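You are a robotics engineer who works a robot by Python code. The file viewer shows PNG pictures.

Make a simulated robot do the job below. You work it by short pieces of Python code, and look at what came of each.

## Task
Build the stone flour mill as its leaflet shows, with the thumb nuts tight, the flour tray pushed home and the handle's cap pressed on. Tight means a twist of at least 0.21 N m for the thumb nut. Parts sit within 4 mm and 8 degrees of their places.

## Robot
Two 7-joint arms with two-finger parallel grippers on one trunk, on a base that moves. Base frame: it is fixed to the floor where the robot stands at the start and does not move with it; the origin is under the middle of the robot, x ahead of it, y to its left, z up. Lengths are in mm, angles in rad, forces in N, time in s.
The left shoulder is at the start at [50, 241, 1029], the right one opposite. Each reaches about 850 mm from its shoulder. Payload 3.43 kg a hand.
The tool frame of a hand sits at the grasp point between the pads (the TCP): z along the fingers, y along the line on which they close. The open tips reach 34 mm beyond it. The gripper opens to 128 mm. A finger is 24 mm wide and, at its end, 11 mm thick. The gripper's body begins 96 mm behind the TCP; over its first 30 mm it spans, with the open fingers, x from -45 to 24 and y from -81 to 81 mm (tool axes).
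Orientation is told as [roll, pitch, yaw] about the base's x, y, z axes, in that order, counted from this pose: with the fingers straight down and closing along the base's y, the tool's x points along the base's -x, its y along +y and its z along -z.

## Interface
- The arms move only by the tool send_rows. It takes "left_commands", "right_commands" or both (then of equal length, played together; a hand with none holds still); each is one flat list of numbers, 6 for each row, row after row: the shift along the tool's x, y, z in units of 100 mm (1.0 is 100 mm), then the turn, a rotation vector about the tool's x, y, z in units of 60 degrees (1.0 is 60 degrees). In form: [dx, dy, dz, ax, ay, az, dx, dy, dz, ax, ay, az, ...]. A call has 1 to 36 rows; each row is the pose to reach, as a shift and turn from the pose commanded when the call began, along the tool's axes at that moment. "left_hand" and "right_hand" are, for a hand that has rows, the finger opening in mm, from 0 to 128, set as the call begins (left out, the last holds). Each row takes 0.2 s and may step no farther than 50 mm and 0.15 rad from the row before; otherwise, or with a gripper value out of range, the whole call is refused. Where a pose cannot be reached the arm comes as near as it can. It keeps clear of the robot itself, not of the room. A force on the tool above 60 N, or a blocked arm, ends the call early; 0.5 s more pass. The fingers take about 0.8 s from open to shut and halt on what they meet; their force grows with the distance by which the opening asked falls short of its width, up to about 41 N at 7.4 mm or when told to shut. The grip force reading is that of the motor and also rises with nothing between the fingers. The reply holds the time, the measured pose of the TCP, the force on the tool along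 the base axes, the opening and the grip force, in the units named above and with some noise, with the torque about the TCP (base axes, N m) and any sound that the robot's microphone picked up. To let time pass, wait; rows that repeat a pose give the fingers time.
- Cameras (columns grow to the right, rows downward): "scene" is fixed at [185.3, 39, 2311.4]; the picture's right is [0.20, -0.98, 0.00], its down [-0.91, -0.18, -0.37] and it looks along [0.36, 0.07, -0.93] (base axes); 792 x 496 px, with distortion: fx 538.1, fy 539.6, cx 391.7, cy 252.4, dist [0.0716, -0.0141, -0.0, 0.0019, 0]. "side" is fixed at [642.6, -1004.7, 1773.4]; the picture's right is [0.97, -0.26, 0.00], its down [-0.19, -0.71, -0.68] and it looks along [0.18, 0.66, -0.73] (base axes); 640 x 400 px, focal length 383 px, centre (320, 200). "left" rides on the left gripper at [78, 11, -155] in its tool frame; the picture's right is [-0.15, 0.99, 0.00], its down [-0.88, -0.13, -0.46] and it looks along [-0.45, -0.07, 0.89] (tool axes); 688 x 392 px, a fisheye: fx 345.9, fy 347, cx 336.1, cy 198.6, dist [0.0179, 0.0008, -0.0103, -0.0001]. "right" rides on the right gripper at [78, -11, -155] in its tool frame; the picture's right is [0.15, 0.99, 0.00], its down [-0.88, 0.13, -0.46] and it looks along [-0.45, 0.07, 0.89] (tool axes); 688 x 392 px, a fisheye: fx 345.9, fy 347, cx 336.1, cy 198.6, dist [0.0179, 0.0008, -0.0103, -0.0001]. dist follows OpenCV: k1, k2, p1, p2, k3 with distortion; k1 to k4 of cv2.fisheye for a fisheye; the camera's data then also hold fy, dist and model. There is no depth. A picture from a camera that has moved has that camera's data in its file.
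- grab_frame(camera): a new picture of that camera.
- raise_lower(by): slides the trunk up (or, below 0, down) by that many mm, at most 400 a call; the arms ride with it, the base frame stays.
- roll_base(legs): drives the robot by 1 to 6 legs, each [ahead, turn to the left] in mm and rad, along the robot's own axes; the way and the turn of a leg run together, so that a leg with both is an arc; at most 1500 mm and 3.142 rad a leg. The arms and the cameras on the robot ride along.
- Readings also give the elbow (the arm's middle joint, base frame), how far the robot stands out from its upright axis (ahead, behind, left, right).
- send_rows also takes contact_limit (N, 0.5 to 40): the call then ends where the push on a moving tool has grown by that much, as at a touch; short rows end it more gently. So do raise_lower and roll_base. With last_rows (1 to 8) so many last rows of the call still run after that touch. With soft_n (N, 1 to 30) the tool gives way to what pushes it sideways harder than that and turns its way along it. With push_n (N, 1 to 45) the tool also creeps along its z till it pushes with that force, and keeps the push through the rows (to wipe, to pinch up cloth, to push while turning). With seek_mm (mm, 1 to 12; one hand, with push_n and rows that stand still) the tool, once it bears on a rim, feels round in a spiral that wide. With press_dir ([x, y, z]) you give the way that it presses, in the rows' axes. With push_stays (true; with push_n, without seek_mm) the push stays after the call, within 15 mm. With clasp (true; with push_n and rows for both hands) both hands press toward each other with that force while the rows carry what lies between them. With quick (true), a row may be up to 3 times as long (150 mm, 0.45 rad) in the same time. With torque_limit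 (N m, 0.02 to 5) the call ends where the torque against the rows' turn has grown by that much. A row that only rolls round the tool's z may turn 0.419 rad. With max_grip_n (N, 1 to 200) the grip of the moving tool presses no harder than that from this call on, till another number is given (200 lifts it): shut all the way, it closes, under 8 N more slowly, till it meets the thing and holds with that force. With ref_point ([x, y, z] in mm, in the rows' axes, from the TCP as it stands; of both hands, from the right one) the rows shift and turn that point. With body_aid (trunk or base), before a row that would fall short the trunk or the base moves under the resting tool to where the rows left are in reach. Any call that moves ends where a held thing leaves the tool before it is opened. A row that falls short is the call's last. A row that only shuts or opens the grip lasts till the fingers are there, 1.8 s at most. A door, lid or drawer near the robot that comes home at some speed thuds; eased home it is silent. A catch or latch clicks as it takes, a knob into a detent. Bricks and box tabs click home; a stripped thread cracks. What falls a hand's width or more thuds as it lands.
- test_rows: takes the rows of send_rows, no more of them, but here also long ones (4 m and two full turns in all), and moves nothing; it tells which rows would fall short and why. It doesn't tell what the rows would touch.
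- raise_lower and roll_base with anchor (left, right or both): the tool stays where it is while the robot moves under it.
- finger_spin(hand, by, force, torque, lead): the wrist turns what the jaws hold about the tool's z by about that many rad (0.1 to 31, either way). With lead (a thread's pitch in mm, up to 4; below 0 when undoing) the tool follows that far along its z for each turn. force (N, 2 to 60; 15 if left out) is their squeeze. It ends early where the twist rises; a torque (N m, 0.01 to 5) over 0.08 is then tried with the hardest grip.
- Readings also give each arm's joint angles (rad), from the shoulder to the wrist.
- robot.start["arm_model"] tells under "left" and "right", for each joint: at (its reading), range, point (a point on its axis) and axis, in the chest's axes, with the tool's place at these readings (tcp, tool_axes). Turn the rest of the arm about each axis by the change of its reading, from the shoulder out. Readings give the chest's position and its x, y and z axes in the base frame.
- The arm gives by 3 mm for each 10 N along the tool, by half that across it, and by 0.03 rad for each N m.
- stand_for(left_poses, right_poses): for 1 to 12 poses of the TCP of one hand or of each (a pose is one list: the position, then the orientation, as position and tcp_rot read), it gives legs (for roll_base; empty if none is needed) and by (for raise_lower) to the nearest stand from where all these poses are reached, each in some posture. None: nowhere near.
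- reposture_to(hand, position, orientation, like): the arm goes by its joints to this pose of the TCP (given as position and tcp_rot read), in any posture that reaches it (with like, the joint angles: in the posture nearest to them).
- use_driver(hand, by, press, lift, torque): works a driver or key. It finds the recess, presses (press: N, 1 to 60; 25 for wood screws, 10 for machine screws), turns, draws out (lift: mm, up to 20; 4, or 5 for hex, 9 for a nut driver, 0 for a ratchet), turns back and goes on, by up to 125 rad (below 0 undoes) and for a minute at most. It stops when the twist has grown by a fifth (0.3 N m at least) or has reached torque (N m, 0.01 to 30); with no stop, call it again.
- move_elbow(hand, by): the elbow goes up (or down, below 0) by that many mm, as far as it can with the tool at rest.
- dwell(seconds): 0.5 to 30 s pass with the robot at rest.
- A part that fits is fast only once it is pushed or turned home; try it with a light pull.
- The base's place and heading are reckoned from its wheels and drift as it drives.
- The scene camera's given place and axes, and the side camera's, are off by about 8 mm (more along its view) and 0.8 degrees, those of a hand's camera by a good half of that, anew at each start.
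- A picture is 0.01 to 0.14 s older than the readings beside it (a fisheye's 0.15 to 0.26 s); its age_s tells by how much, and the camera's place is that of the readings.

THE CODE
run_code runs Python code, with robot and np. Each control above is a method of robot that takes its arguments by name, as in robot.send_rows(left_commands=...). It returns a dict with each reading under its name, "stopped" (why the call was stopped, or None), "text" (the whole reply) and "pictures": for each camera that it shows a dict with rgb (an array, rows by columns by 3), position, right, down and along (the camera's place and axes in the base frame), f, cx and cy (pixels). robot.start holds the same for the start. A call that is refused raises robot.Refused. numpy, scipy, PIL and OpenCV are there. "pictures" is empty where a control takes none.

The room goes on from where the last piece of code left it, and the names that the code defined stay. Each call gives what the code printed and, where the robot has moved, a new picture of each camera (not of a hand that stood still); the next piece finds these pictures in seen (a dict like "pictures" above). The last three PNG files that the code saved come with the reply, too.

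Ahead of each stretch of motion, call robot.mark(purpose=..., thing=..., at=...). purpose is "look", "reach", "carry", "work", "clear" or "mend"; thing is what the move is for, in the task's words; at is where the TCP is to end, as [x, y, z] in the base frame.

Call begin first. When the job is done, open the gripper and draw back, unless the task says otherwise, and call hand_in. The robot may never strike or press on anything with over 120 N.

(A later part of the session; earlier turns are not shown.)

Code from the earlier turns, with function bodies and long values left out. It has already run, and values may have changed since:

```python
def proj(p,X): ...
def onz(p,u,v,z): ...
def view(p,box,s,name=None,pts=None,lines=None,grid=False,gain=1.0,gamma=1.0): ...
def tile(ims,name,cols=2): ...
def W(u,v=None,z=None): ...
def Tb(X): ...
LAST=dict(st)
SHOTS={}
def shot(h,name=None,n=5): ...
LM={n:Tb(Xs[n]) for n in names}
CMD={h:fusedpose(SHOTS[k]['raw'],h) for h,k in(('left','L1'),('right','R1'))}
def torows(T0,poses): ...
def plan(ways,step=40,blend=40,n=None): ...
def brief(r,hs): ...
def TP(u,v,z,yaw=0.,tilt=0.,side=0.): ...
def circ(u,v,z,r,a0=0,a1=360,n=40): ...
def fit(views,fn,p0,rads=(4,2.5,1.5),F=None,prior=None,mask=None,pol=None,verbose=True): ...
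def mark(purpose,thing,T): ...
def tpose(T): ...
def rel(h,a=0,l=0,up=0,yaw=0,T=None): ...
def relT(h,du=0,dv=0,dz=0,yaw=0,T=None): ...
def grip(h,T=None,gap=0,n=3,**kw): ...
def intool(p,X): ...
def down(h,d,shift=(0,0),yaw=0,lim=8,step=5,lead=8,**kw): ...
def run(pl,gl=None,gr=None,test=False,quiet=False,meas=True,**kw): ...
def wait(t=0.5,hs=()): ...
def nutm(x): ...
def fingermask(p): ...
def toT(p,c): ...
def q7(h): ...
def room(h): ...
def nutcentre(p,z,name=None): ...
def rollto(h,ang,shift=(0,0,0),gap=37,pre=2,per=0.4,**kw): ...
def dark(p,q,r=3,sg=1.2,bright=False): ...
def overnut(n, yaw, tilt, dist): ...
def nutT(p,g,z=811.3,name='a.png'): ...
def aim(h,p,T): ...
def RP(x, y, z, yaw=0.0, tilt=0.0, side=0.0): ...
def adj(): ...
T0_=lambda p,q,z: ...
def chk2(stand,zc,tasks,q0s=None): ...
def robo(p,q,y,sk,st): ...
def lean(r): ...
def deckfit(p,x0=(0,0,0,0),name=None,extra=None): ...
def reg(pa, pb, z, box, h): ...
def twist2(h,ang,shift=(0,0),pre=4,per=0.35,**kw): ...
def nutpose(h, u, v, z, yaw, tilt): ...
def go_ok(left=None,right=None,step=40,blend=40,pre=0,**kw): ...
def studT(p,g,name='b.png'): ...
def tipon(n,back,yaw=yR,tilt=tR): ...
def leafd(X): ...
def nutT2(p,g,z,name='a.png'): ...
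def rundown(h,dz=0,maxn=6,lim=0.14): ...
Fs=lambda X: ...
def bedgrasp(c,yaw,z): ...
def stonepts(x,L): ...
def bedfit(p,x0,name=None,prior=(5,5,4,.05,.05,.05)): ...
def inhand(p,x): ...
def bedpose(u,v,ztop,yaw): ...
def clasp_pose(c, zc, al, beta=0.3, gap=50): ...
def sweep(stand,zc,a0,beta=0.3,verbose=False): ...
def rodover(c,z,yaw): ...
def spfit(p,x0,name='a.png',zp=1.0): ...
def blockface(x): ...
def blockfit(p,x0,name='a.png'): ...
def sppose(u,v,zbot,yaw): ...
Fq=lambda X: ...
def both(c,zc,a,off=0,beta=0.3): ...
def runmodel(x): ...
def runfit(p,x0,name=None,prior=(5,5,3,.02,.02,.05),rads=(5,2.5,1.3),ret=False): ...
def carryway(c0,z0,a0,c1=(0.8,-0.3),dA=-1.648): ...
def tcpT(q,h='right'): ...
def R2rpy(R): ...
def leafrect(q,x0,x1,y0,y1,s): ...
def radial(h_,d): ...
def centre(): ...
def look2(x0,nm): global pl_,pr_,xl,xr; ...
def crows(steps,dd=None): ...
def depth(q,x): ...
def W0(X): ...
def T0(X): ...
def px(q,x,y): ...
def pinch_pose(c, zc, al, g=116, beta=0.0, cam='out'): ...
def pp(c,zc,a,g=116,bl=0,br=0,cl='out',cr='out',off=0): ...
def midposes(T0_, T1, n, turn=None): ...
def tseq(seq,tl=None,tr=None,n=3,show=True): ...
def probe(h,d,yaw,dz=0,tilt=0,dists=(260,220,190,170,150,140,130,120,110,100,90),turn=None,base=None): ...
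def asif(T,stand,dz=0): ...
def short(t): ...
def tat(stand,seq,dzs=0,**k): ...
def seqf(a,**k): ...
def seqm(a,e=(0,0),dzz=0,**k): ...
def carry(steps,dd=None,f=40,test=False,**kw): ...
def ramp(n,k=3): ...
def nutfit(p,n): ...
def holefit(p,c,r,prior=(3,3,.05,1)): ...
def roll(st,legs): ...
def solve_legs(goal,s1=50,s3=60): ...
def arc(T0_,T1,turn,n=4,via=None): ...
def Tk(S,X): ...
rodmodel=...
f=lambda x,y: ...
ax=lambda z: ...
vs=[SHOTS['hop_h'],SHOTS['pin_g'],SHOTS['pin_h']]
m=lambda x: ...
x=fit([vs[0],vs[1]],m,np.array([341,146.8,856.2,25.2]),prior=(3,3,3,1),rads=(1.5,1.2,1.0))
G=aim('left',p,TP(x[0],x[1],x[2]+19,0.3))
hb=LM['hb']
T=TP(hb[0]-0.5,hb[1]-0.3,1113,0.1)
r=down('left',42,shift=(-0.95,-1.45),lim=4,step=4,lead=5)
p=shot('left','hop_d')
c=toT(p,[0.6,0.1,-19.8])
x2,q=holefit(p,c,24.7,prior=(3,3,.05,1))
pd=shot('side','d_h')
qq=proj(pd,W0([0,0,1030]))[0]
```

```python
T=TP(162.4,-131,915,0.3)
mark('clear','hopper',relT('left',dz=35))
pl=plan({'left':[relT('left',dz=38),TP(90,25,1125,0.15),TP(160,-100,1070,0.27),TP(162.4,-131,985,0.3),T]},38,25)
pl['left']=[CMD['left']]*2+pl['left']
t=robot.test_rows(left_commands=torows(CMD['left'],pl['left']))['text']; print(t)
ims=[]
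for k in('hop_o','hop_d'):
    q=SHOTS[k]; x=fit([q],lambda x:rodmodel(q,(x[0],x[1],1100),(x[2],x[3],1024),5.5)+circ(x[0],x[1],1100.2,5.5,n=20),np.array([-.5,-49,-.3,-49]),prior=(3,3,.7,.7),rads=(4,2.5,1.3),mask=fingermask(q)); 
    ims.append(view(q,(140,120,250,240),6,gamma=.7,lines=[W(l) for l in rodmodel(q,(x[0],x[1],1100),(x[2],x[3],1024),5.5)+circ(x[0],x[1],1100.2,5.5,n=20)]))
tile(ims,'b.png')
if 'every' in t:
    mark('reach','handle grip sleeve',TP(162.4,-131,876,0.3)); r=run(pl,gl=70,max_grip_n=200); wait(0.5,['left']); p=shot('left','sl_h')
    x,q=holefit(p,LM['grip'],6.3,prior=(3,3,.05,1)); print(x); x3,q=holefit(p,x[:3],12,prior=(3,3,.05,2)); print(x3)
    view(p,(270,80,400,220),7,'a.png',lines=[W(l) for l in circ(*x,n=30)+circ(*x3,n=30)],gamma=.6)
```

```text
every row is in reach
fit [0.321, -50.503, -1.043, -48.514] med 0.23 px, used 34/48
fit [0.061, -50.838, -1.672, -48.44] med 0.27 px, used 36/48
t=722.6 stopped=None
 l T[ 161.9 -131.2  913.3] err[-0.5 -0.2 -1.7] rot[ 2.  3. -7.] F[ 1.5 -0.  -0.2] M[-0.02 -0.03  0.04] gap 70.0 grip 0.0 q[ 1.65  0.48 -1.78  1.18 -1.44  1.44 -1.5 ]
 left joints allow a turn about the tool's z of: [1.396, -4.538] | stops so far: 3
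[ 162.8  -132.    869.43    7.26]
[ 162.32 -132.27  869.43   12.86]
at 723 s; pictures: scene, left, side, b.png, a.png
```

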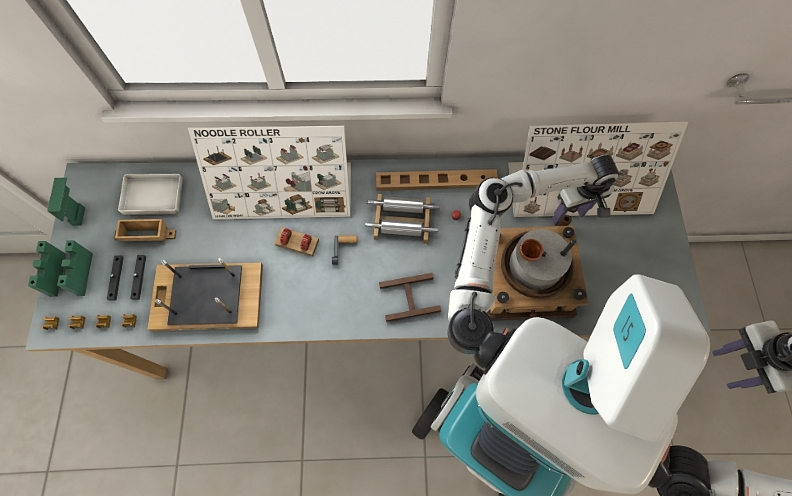

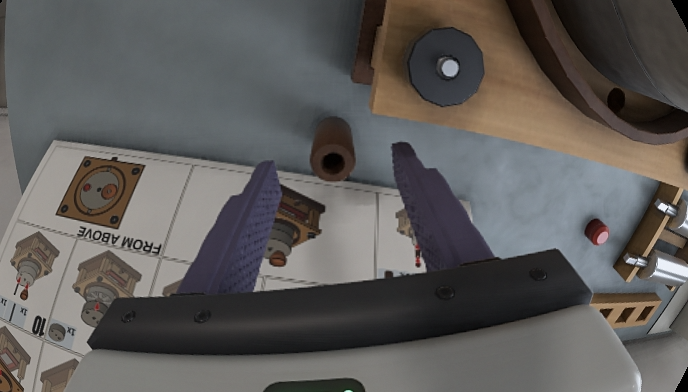

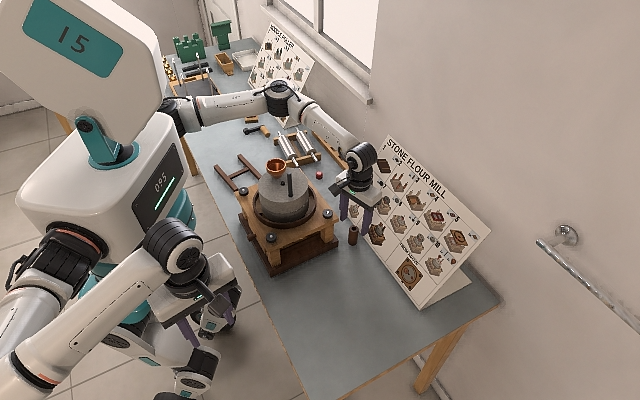

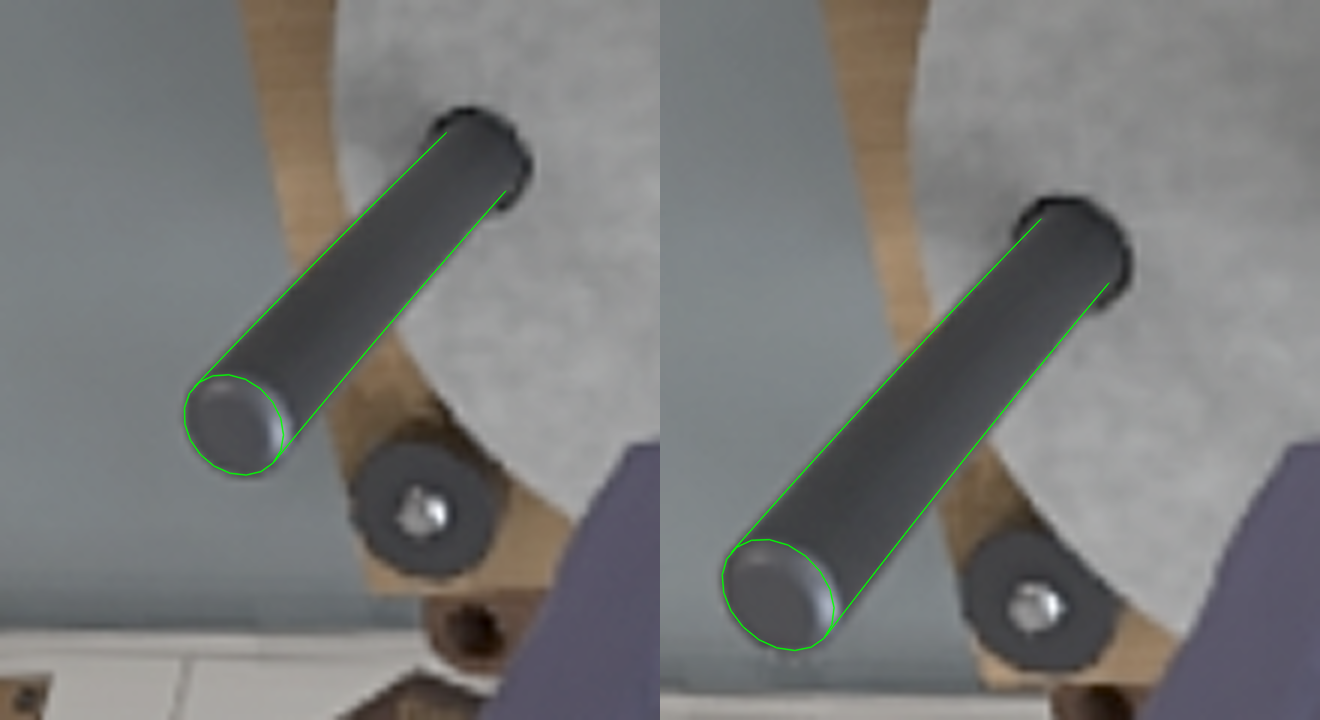

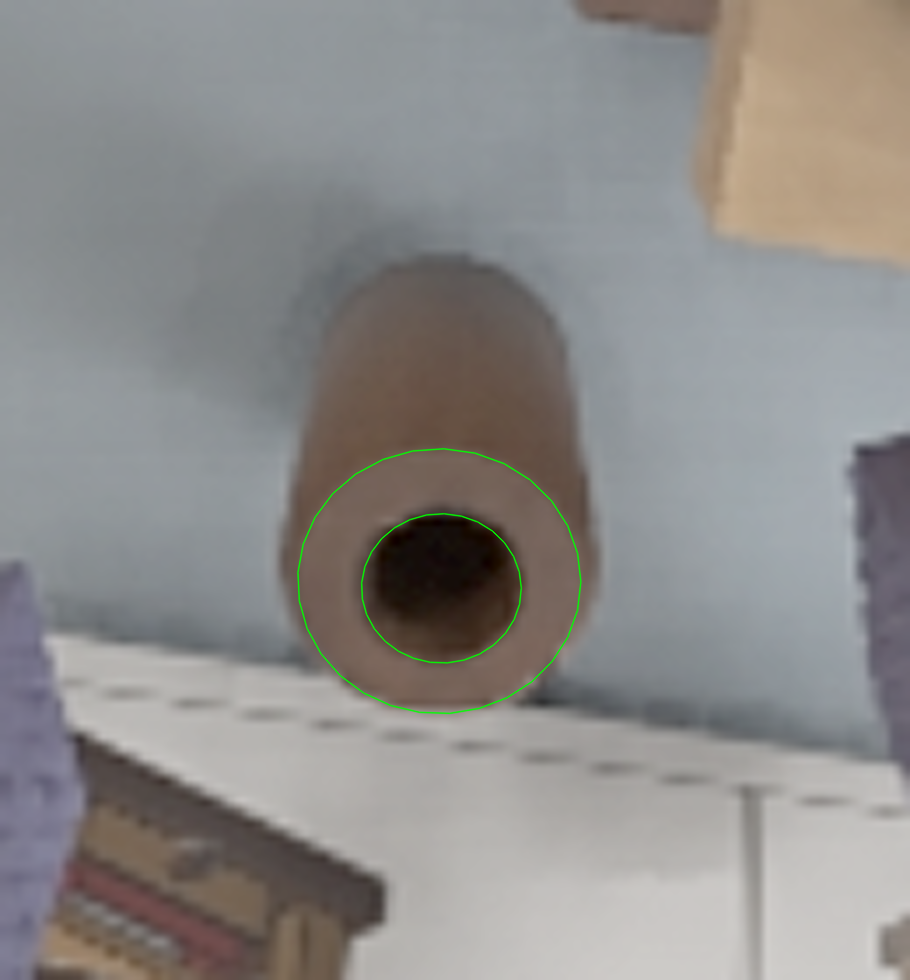

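```python
G=aim('left',p,TP(162.4,-132.1,877,0.3))
r=go_ok(left=[relT('left',dz=25,T=G),G],step=9,blend=5,contact_limit=8,gl=48)
if not r['stopped']:
    r=grip('left',n=2,max_grip_n=30); wait(0.5); p=shot('left','sl_g'); brief(LAST,['left'])
    Rs=LAST['left_finger_gap']/2+0.3
    ms=lambda x:circ(x[0],x[1],x[2],x[3],n=24)+rodmodel(p,(x[0],x[1],x[2]-4),(x[4],x[5],802),Rs)+[circ(x[4],x[5],799,Rs,n=40)[0][15:29]]
    x=fit([p],ms,np.array([162.4,-132.1,869.4,7,162.4,-132.1]),prior=(3,3,.5,1,3,3),rads=(3,2,1.2),mask=fingermask(p)); print(intool(p,x[:3]),intool(p,[x[4],x[5],799]))
    view(p,(270,100,400,240),7,'a.png',lines=[W(l) for l in ms(x)],gamma=.6)
```

```text
t=725.2 stopped=None
 l T[ 163.  -130.8  877.7] err[0.5 1.5 0.9] rot[-1.  4. -2.] F[ 0.9 -0.3  0. ] M[-0.   -0.01 -0.02] gap 48.2 grip 0.0 q[ 1.59  0.47 -1.79  1.16 -1.47  1.38 -1.5 ]
 left joints allow a turn about the tool's z of: [1.396, -4.538] | stops so far: 3
t=726.8 stopped=None
 l T[ 163.1 -130.8  877.5] err[0.5 1.2 0.4] rot[-1.  4. -1.] F[ 0.8 -0.4  0.1] M[-0.01  0.   -0.01] gap 27.2 grip 24.8 q[ 1.59  0.47 -1.79  1.16 -1.47  1.38 -1.5 ]
 left joints allow a turn about the tool's z of: [1.396, -4.538] | stops so far: 3
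t=727.3 stopped=None
 l T[ 163.1 -130.8  877.5] err[0.5 1.1 0.3] rot[-1.  4. -1.] F[-0.3  0.1 -0.6] M[-0.02  0.02  0.  ] gap 27.2 grip 24.2 q[ 1.59  0.47 -1.79  1.16 -1.47  1.38 -1.5 ]
 stops so far: 3
fit [162.834, -131.6, 869.47, 7.338, 162.906, -132.706] med 0.23 px, used 38/66
[-1.04 -0.15 -8.74] [ -1.12  -1.26 -79.21]
at 727 s; pictures: scene, left, side, a.png
```

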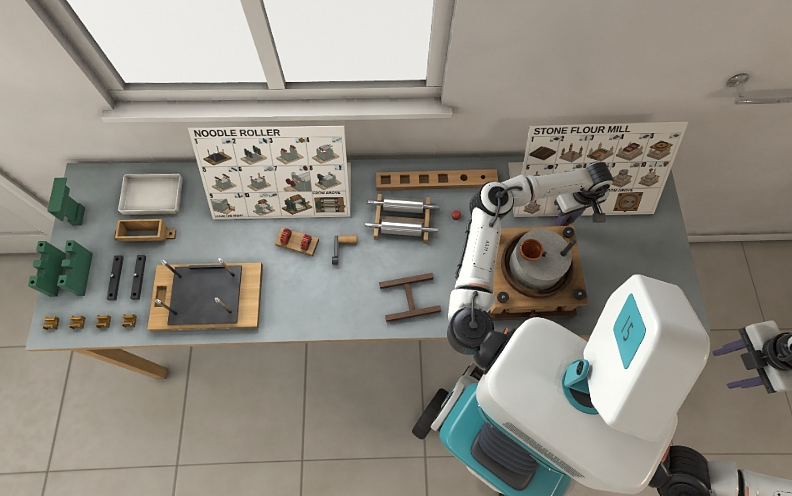

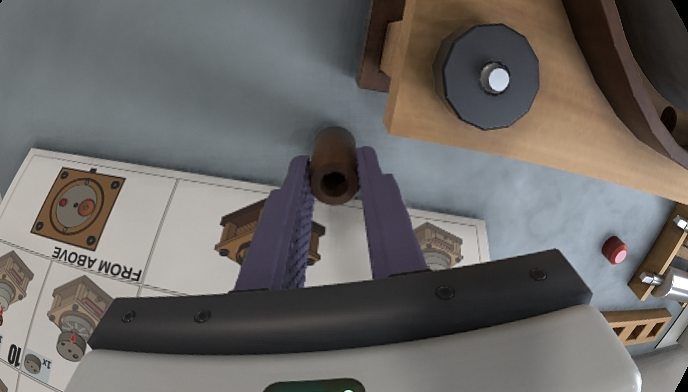

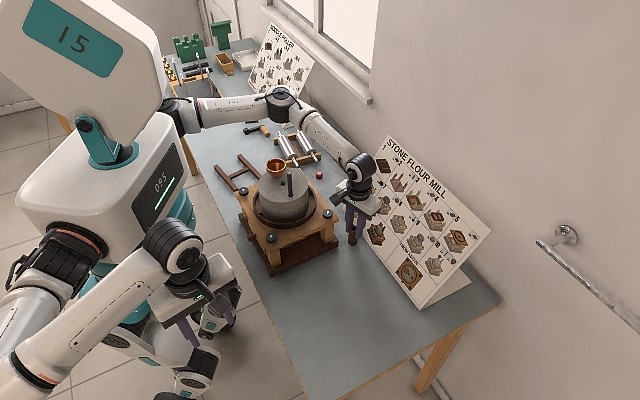

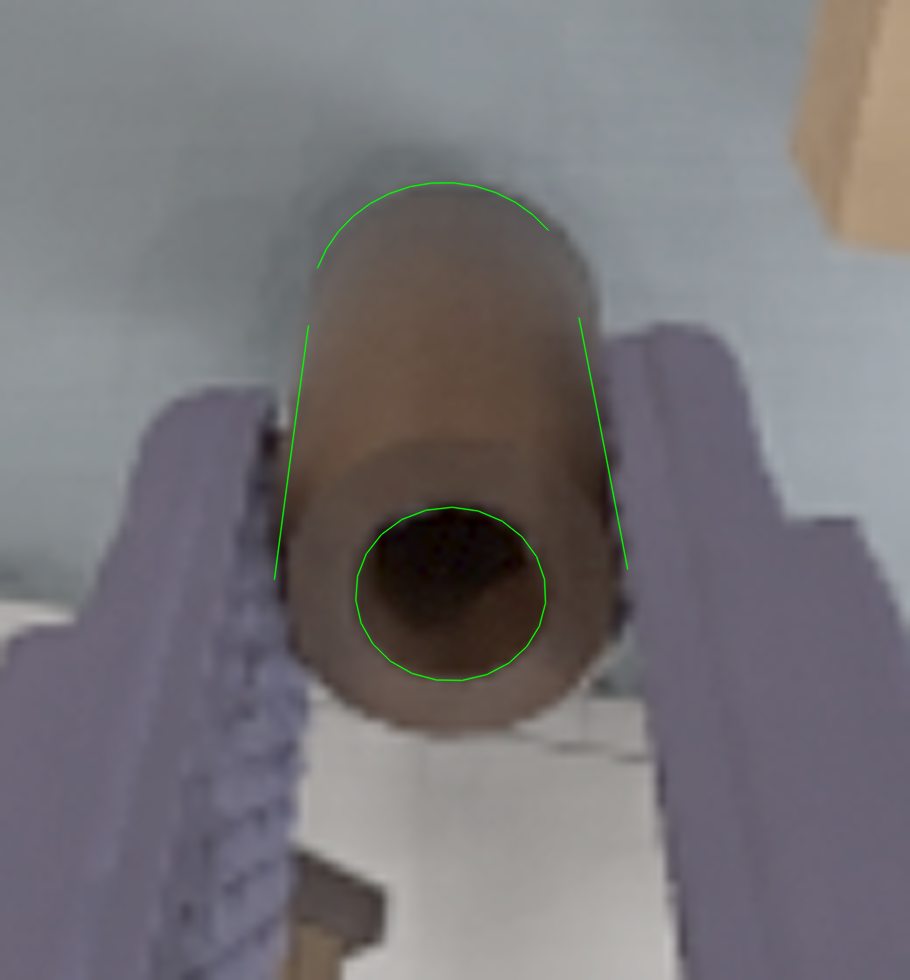

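```python
T=TP(1+23*np.cos(.3),-50+23*np.sin(.3),1191,0.3)
mark('carry','handle grip sleeve',TP(1,-50,1101,0.3))
r=go_ok(left=[relT('left',dz=110),TP(140,-105,1130,0.3),TP(70,-50,1193,0.3),T],step=38,blend=35)
if not r['stopped']:
    wait(0.5,['left']); p=shot('left','sl_o')
    mp=lambda x:rodmodel(p,(x[0],x[1],1099),(x[2],x[3],1024),5.8)+circ(x[0],x[1],1100.4,5.8,n=20)
    x=fit([p],mp,np.array([0,-50,-.3,-49]),prior=(3,3,.7,.7),rads=(3,2,1.2),mask=fingermask(p))
    print(intool(p,[x[0],x[1],1100.4]),tpose(p['T']))
    view(p,(290,50,380,160),9,'a.png',lines=[W(l) for l in mp(x)],gamma=.7)
```

```text
t=730.3 stopped=None
 l T[  22.2  -42.9 1189.2] err[-0.8  0.3 -1.8] rot[-0.  1.  3.] F[ 0.1 -0.6 -0.4] M[-0.02 -0.02  0.  ] gap 27.2 grip 24.3 q[ 2.29  0.65 -1.71  1.63 -0.98  1.84 -1.15]
 left joints allow a turn about the tool's z of: [1.92, -4.538] | stops so far: 3
fit [-0.36, -49.69, -0.446, -50.168] med 0.18 px, used 26/48
[-23.86   0.64 -88.89] [  22.81  -43.14 1189.23    0.      0.      0.3 ]
at 731 s; pictures: scene, left, side, a.png
```

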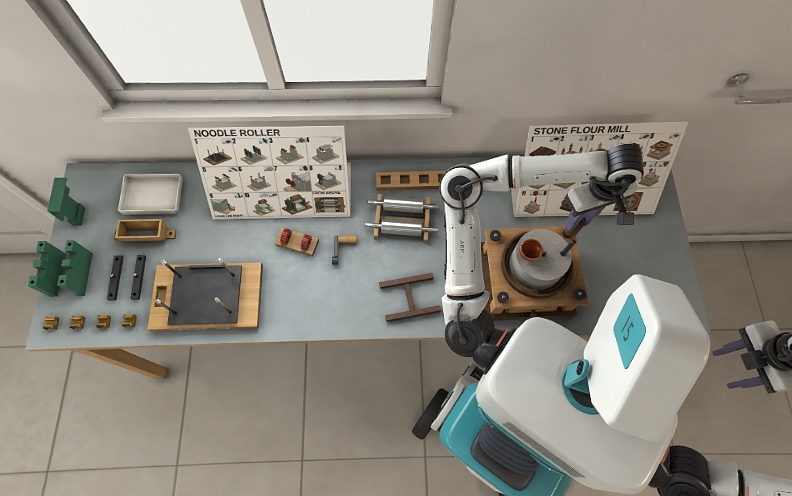

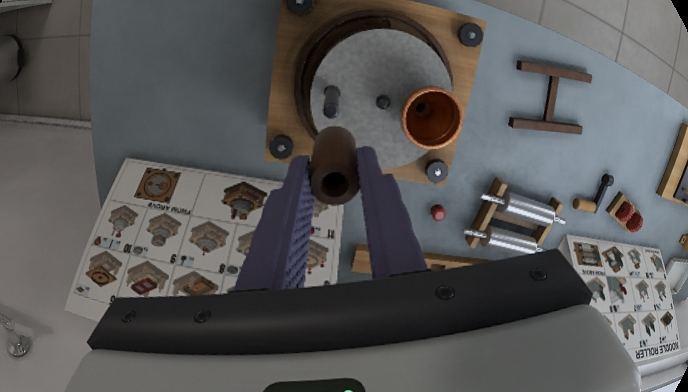

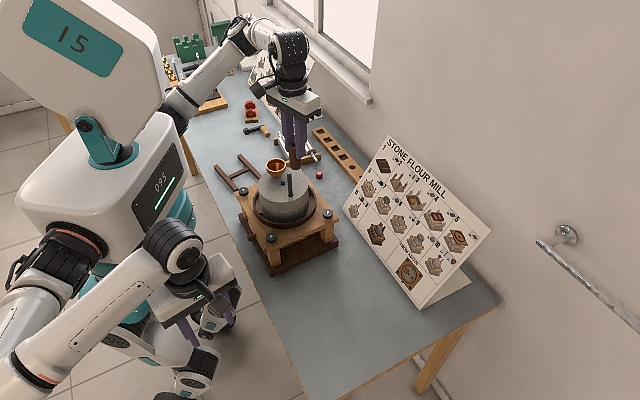

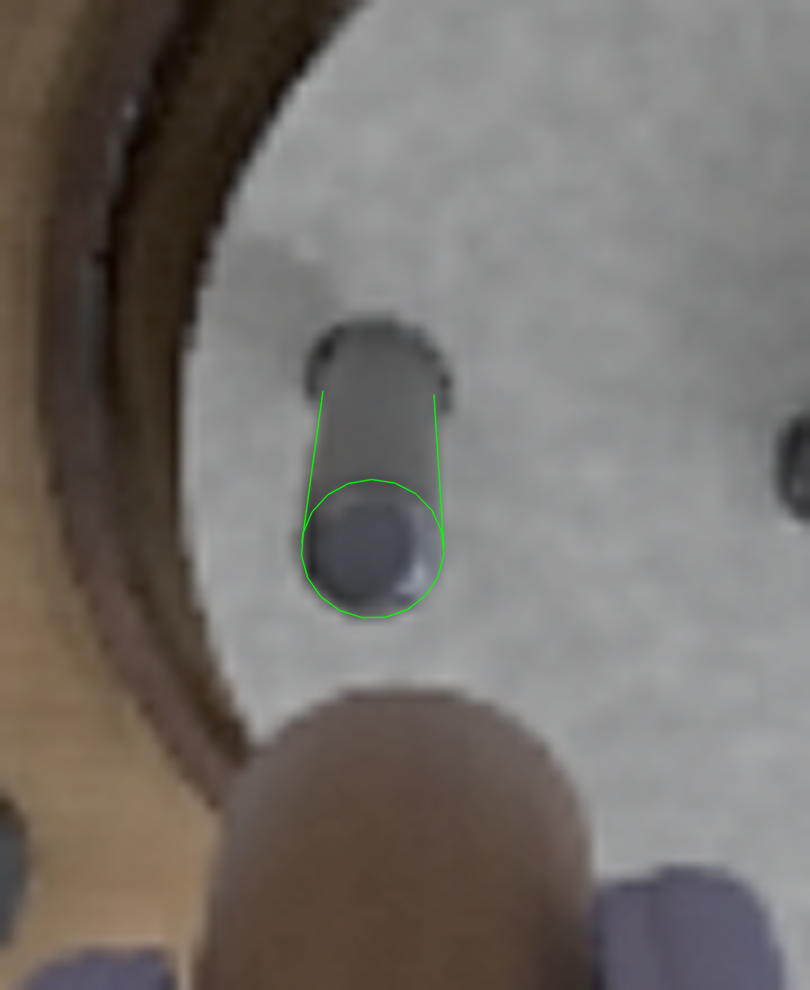

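```python
a=rel('left',-22.8,0.7,-2)
r=go_ok(left=[a],step=12)
r=down('left',92,lim=4,step=5,lead=3)
wait(0.5); brief(LAST,['left']); p=shot('left','sl_d'); view(p,(270,100,400,240),7,'a.png',gamma=.6)
```

```text
t=731.6 stopped=None
 l T[   0.5  -49.2 1188.9] err[-0.3 -0.   0.5] rot[0. 1. 3.] F[ 0.4 -0.8 -0.4] M[-0.02 -0.03 -0.05] gap 27.2 grip 24.1 q[ 2.29  0.62 -1.69  1.67 -0.95  1.81 -1.09]
 left joints allow a turn about the tool's z of: [1.92, -4.538] | stops so far: 3
t=736.4 stopped=stopped in row 21 (left hand): the force on the tool changed by as much as was asked; the commanded pose now lies on the row's line, as far along as the tool got
 l T[   0.5  -50.8 1101.5] err[-0.3 -1.6  0. ] rot[0. 1. 2.] F[-0.1  0.3  0.3] M[ 0.03 -0.02  0.03] gap 27.2 grip 24.4 q[ 2.17  0.69 -1.76  1.86 -1.07  1.64 -1.03]
 left joints allow a turn about the tool's z of: [2.094, -4.363] | stops so far: 3 | stopped in row 21 (left hand): the force on the tool changed by as much as was asked; the commanded pose now lies on the row's line, as far along as the tool got
t=736.9 stopped=None
 l T[   0.5  -50.8 1101.5] err[-0.3 -1.6  0. ] rot[-1.  3.  2.] F[ 0.7  0.7 -0.5] M[ 0.02 -0.01 -0.01] gap 27.2 grip 24.0 q[ 2.17  0.69 -1.76  1.86 -1.07  1.64 -1.03]
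 stops so far: 3
at 737 s; pictures: scene, left, side, a.png
```

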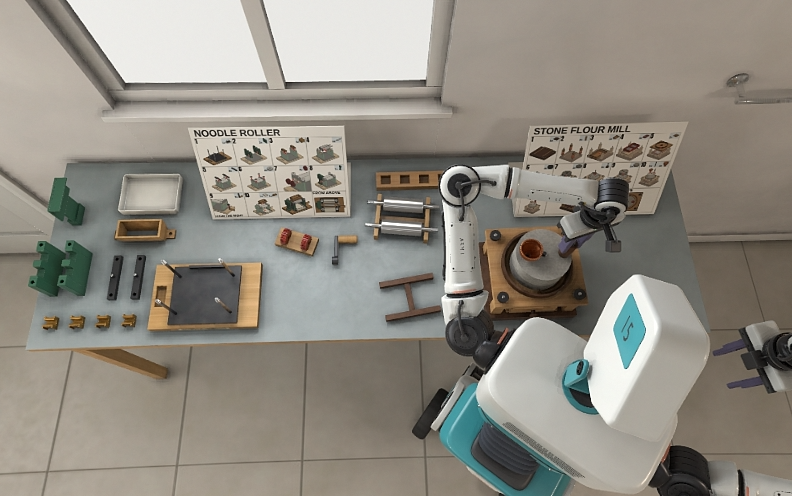

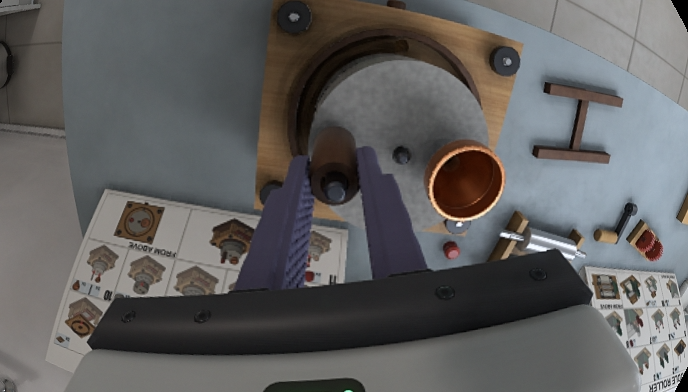

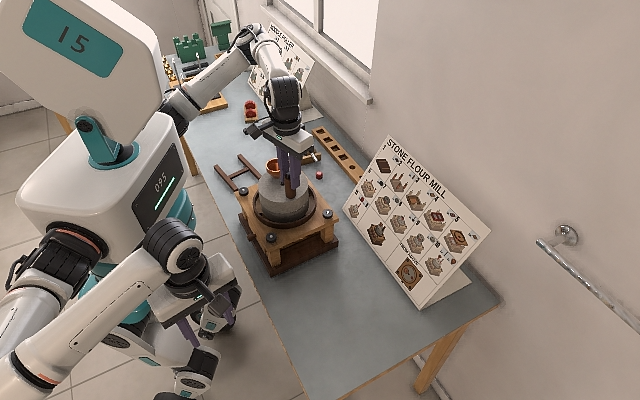

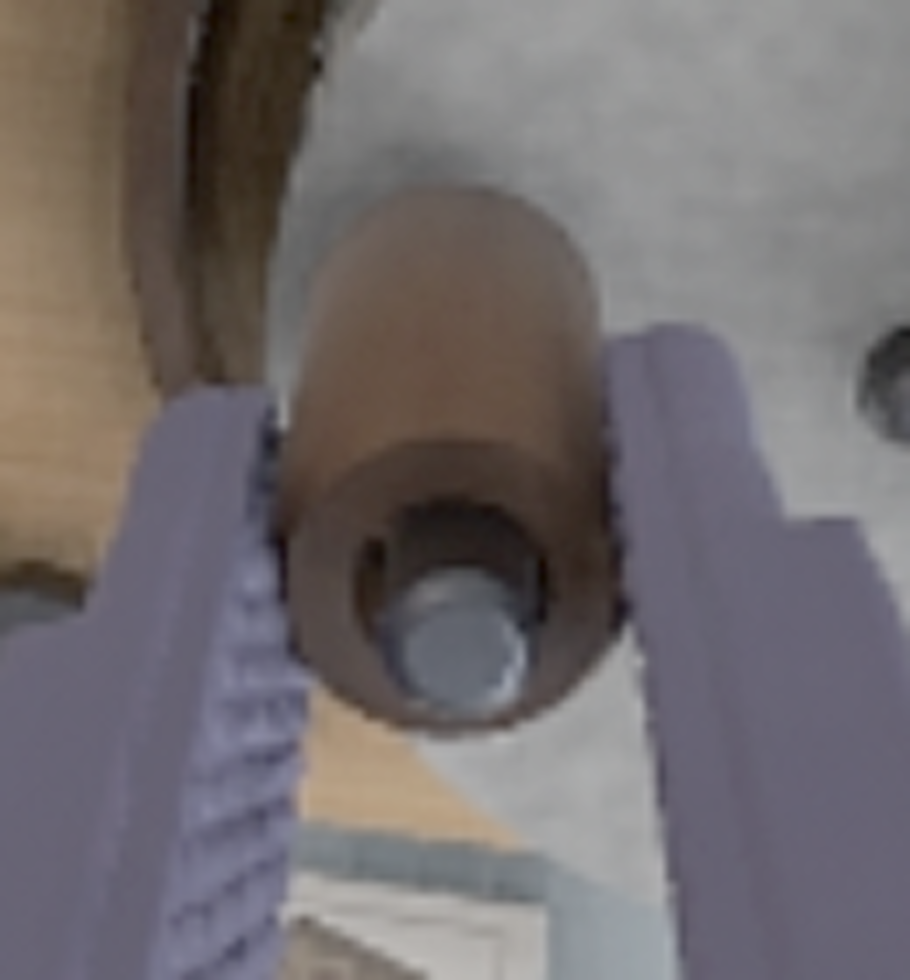

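```python
T=TP(218,179.7,868,0.3)
mark('clear','handle grip sleeve',relT('left',dz=50))
pl=plan({'left':[relT('left',dz=58),TP(130,85,1130,0.3),TP(210,172,1000,0.3),TP(218,179.7,930,0.3),T]},38,25)
pl['left']=[CMD['left']]*2+pl['left']
t=robot.test_rows(left_commands=torows(CMD['left'],pl['left']))['text']; print(t)
if 'every' in t:
    mark('reach',"handle's cap",TP(218,179.7,837,0.3)); r=run(pl,gl=46,max_grip_n=200); wait(0.5,['left']); p=shot('left','cap_h')
    ims=[]
    for k in('cap_h','pin_g','sl_g'):
        q=SHOTS[k]; c=proj(q,W(218,180,806))[0]; ims.append(view(q,(c[0]-32,c[1]-32,c[0]+32,c[1]+32),8,gamma=.7,lines=[W(l) for l in circ(218,179.7,797,12,n=24)+circ(218,179.7,815,9,n=24)]))
    tile(ims,'a.png',3)
```

```text
every row is in reach
t=741.5 stopped=None
 l T[220.5 178.4 867.4] err[ 2.5 -1.3 -0.6] rot[1. 3. 3.] F[-0.9 -0.1  0.3] M[ 0.03 -0.04 -0.04] gap 46.2 grip 0.1 q[ 1.78  1.31 -2.04  1.61 -1.53  1.31 -1.89]
 left joints allow a turn about the tool's z of: [1.047, -4.887] | stops so far: 3
at 742 s; pictures: scene, left, side, a.png
```

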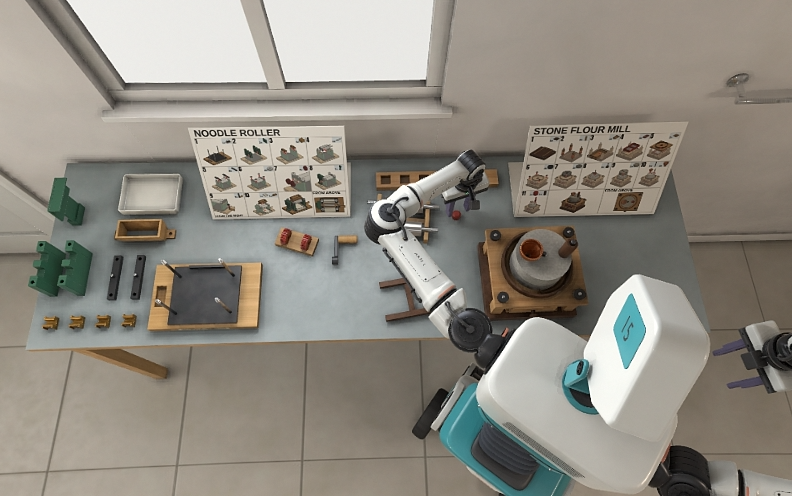

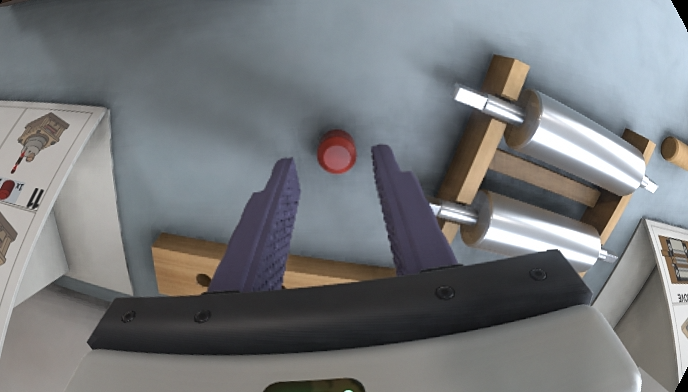

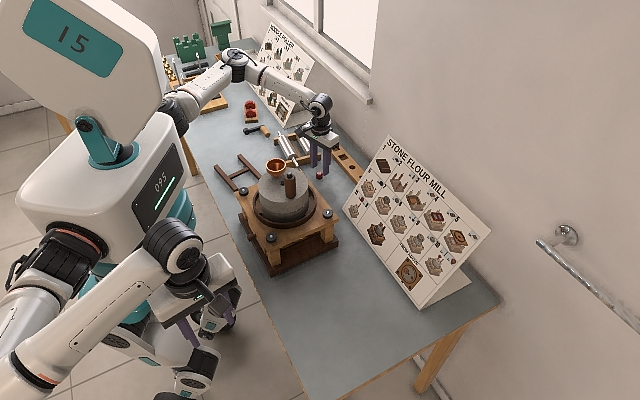

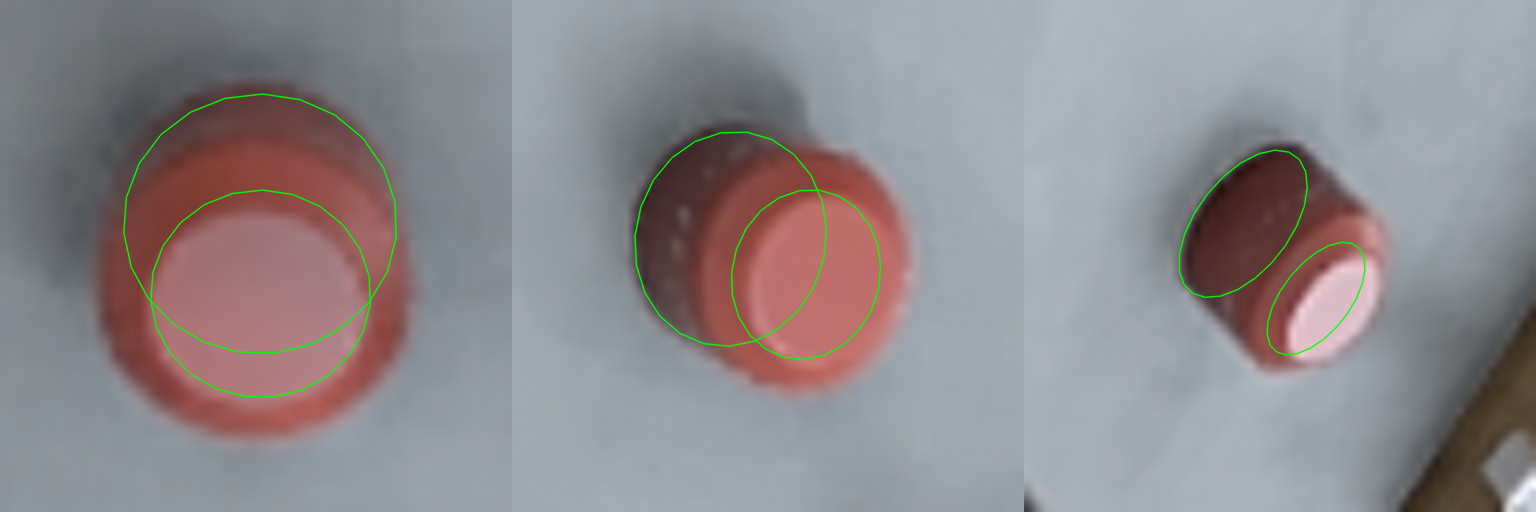

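```python
vs=[SHOTS[k] for k in('cap_h','pin_g','sl_g')]
x=fit(vs,lambda x:circ(x[0],x[1],x[2],x[3],n=24),np.array([218,179.4,819,8.5]),prior=(3,3,3,1),rads=(2,1.5,1.0)); ZC=x[2]
x1=fit(vs[:1],lambda y:circ(y[0],y[1],ZC,x[3],n=24),x[:2],rads=(2,1.5,1.0))
G=aim('left',p,TP(x1[0],x1[1],836.5,0.3))
r=go_ok(left=[relT('left',dz=20,T=G),G],step=7,blend=5,contact_limit=6)
if not r['stopped']:
    r=grip('left',n=2,max_grip_n=200); wait(0.5); p=shot('left','cap_g'); brief(LAST,['left'])
    mc=lambda y:circ(y[0],y[1],ZC,x[3],n=24)+[circ(y[0],y[1],797.5,13,n=40)[0][16:28]]
    x2=fit([p],mc,x1,rads=(2.5,1.5,1.0)); CT=intool(p,[*x2,ZC]); print(CT,tpose(p['T']))
    view(p,(290,120,380,210),9,'a.png',lines=[W(l) for l in mc(x2)],gamma=.7)
```

```text
fit [218.019, 179.353, 818.821, 8.595] med 0.20 px, used 57/72
fit [218.072, 179.333] med 0.28 px, used 23/24
t=743.8 stopped=None
 l T[216.1 179.7 837.8] err[-0.3 -0.5  1.2] rot[ 0.  4. -4.] F[-0.5 -0.2  0.7] M[ 0.04  0.01 -0.01] gap 46.2 grip 0.1 q[ 1.71  1.3  -2.05  1.61 -1.54  1.23 -1.89]
 left joints allow a turn about the tool's z of: [1.047, -4.887] | stops so far: 3
t=745.0 stopped=None
 l T[215.8 180.  837.7] err[-0.6 -0.1  0.7] rot[ 1. -4. -1.] F[-1.4 -0.   0.5] M[ 0.    0.   -0.02] gap 25.0 grip 41.4 q[ 1.71  1.31 -2.05  1.62 -1.55  1.23 -1.88]
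 left joints allow a turn about the tool's z of: [1.047, -4.887] | stops so far: 3
t=745.5 stopped=None
 l T[215.8 180.  837.7] err[-0.6 -0.1  0.6] rot[ 1. -4. -1.] F[-0.6 -0.7 -0.1] M[ 0.01 -0.01 -0.01] gap 25.0 grip 40.7 q[ 1.71  1.31 -2.05  1.62 -1.55  1.23 -1.88]
 stops so far: 3
fit [218.325, 180.793] med 0.16 px, used 30/36
[  1.93  -0.2  -18.49] [216.32 180.39 837.3   -0.    -0.01   0.3 ]
at 746 s; pictures: scene, left, side, a.png
```

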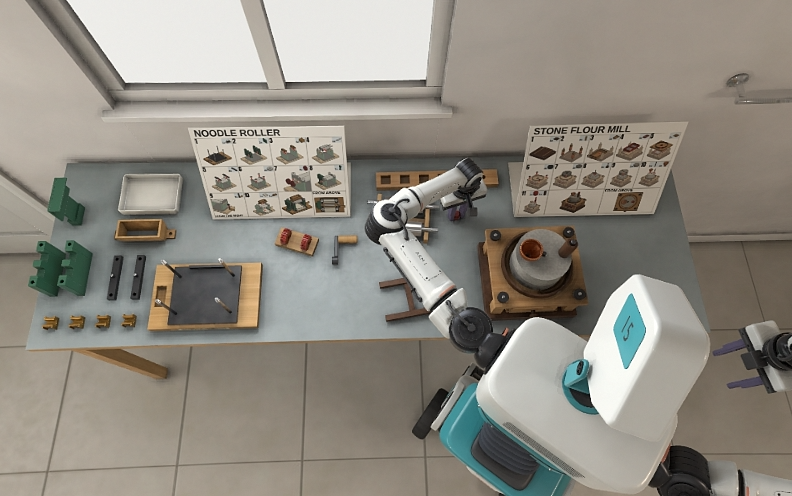

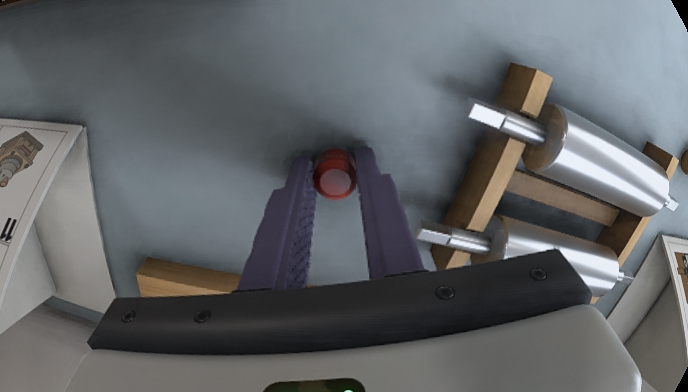

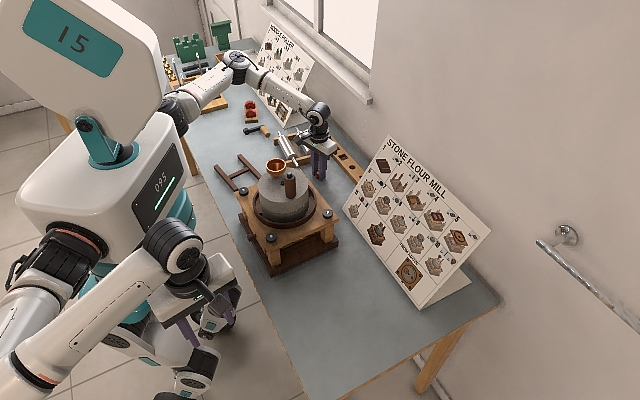

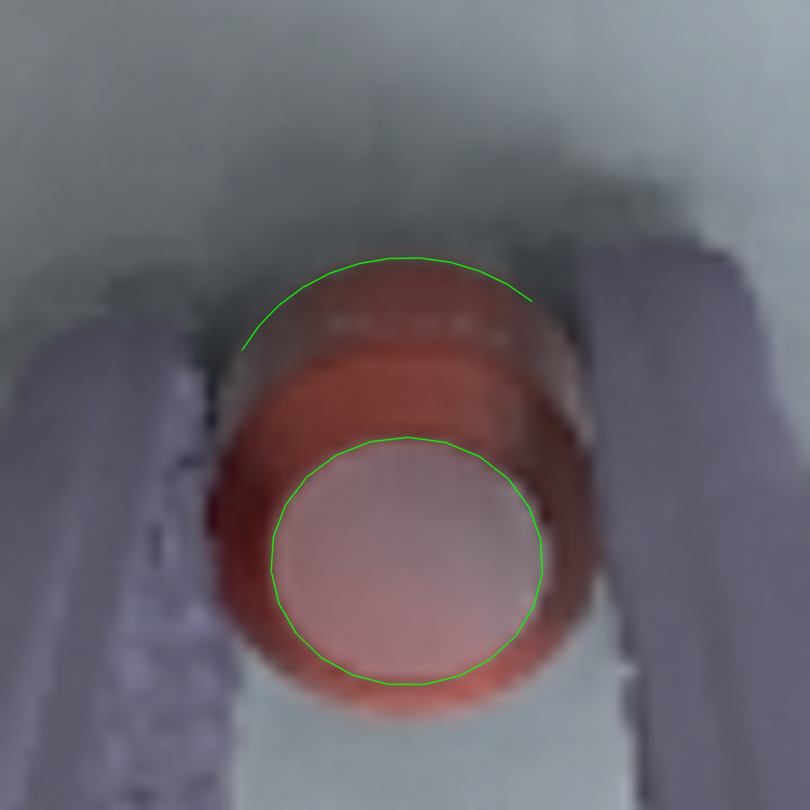

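```python
T=TP(-2+25*np.cos(.3),-50.3+25*np.sin(.3),1149,0.3)
mark('carry',"handle's cap",TP(-2,-50.3,1134,0.3))
r=go_ok(left=[relT('left',dz=70),TP(170,90,1060,0.3),TP(75,-20,1150,0.3),T],step=38,blend=35)
if not r['stopped']:
    wait(0.5,['left']); p=shot('left','cap_o')
    mp=lambda x:circ(x[0],x[1],x[2],x[3],n=20)
    x=fit([p],mp,np.array([0,-49.8,1101,4.4]),prior=(3,3,.05,1),rads=(3,2,1.2),mask=fingermask(p))
    ms_=lambda y:circ(y[0],y[1],1092.6,13.0,n=30)
    y=fit([p],ms_,np.array([0,-50.5]),rads=(3,2,1.2),mask=fingermask(p))
    print(intool(p,x[:3]),tpose(p['T']))
    view(p,(290,80,380,210),8,'a.png',lines=[W(l) for l in mp(x)+ms_(y)+circ(*toT(p,CT),8.6,n=24)],gamma=.6)
```

```text
t=749.0 stopped=None
 l T[  21.1  -43.8 1148.3] err[-0.7 -0.9 -0.7] rot[-2.  2. -3.] F[-0.4 -0.3 -0.4] M[-0.06 -0.01  0.01] gap 25.0 grip 40.9 q[ 2.23  0.69 -1.73  1.74 -1.03  1.75 -1.12]
 left joints allow a turn about the tool's z of: [1.92, -4.538] | stops so far: 3
fit [-0.444, -51.15, 1101.0, 5.155] med 0.12 px, used 17/20
fit [-0.065, -50.752] med 0.18 px, used 26/30
[-23.36  -1.48 -47.12] [  21.51  -42.91 1148.1     0.      0.      0.3 ]
at 749 s; pictures: scene, left, side, a.png
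```

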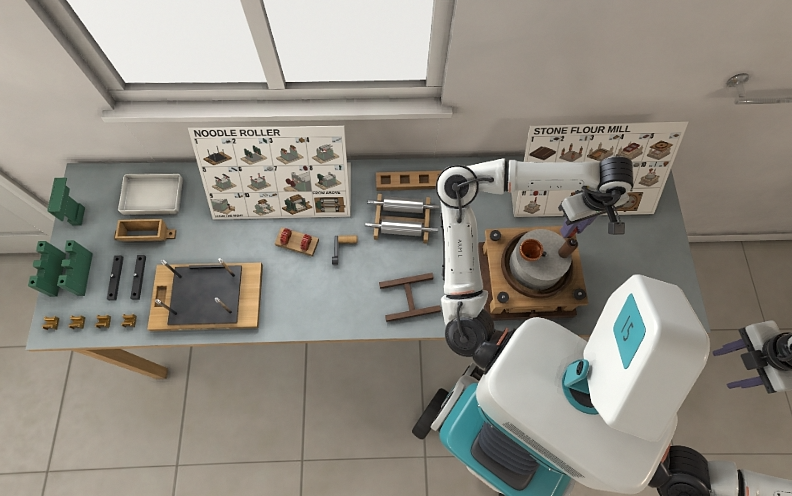

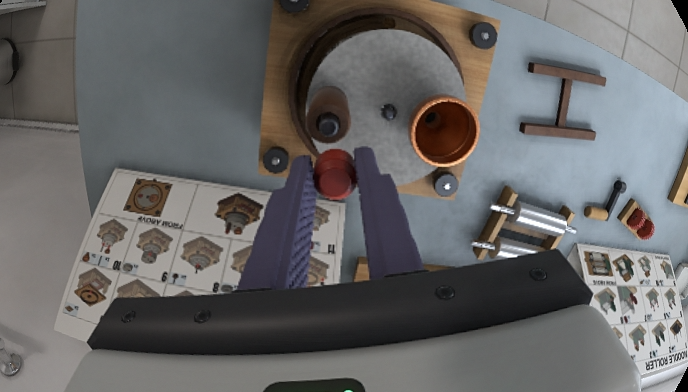

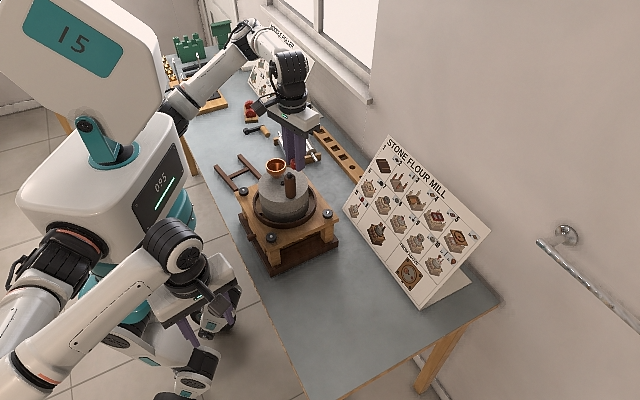

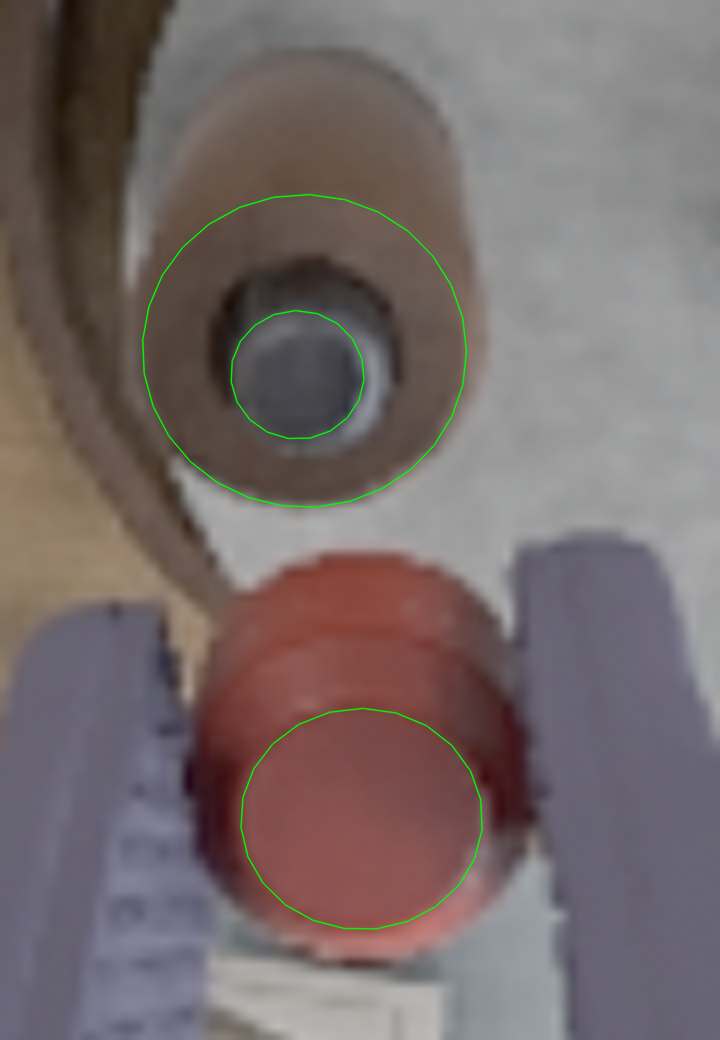

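```python
f=lambda x,y:(290+(x+.5)/8-.5,80+(y+.5)/8-.5)
Pn=Tb(onz(p,*f(311,381),1099.9)); pt=intool(p,Pn); print(Pn,pt)
sh=pt[:2]-CT[:2]; print(sh)
r=go_ok(left=[rel('left',sh[0],sh[1],-1.5)],step=12)
wait(0.5,['left']); p=shot('left','cap_p')
y=fit([p],lambda x:circ(x[0],x[1],1019.8,70.3,n=90),np.array([.5,.6]),rads=(3,2,1.2),mask=fingermask(p))
p0=SHOTS['cap_o']; y0=fit([p0],lambda x:circ(x[0],x[1],1019.8,70.3,n=90),np.array([.5,.6]),rads=(3,2,1.2),mask=fingermask(p0))
Pn2=Pn+np.append(y-y0,0); print('cap',toT(p,CT),'pin',Pn2,'left to do',intool(p,Pn2)[:2]-CT[:2])
view(p,(290,110,380,210),8,'a.png',gamma=.6)
```

```text
[   0.19  -49.98 1099.9 ] [-22.41  -0.55 -48.22]
[-24.35  -0.35]
t=750.7 stopped=None
 l T[  -1.5  -50.  1146.3] err[-0.1  0.6 -0.9] rot[-1. -0. -3.] F[-0.5 -0.4  0.1] M[ 0.    0.   -0.03] gap 25.0 grip 41.2 q[ 2.23  0.66 -1.71  1.77 -1.01  1.73 -1.05]
 left joints allow a turn about the tool's z of: [2.094, -4.538] | stops so far: 3
fit [0.109, 0.271] med 0.15 px, used 58/90
fit [0.218, -0.324] med 0.14 px, used 66/90
cap [   0.47  -50.1  1129.04] pin [   0.08  -49.39 1099.9 ] left to do [-0.11  0.78]
at 751 s; pictures: scene, left, side, a.png
```

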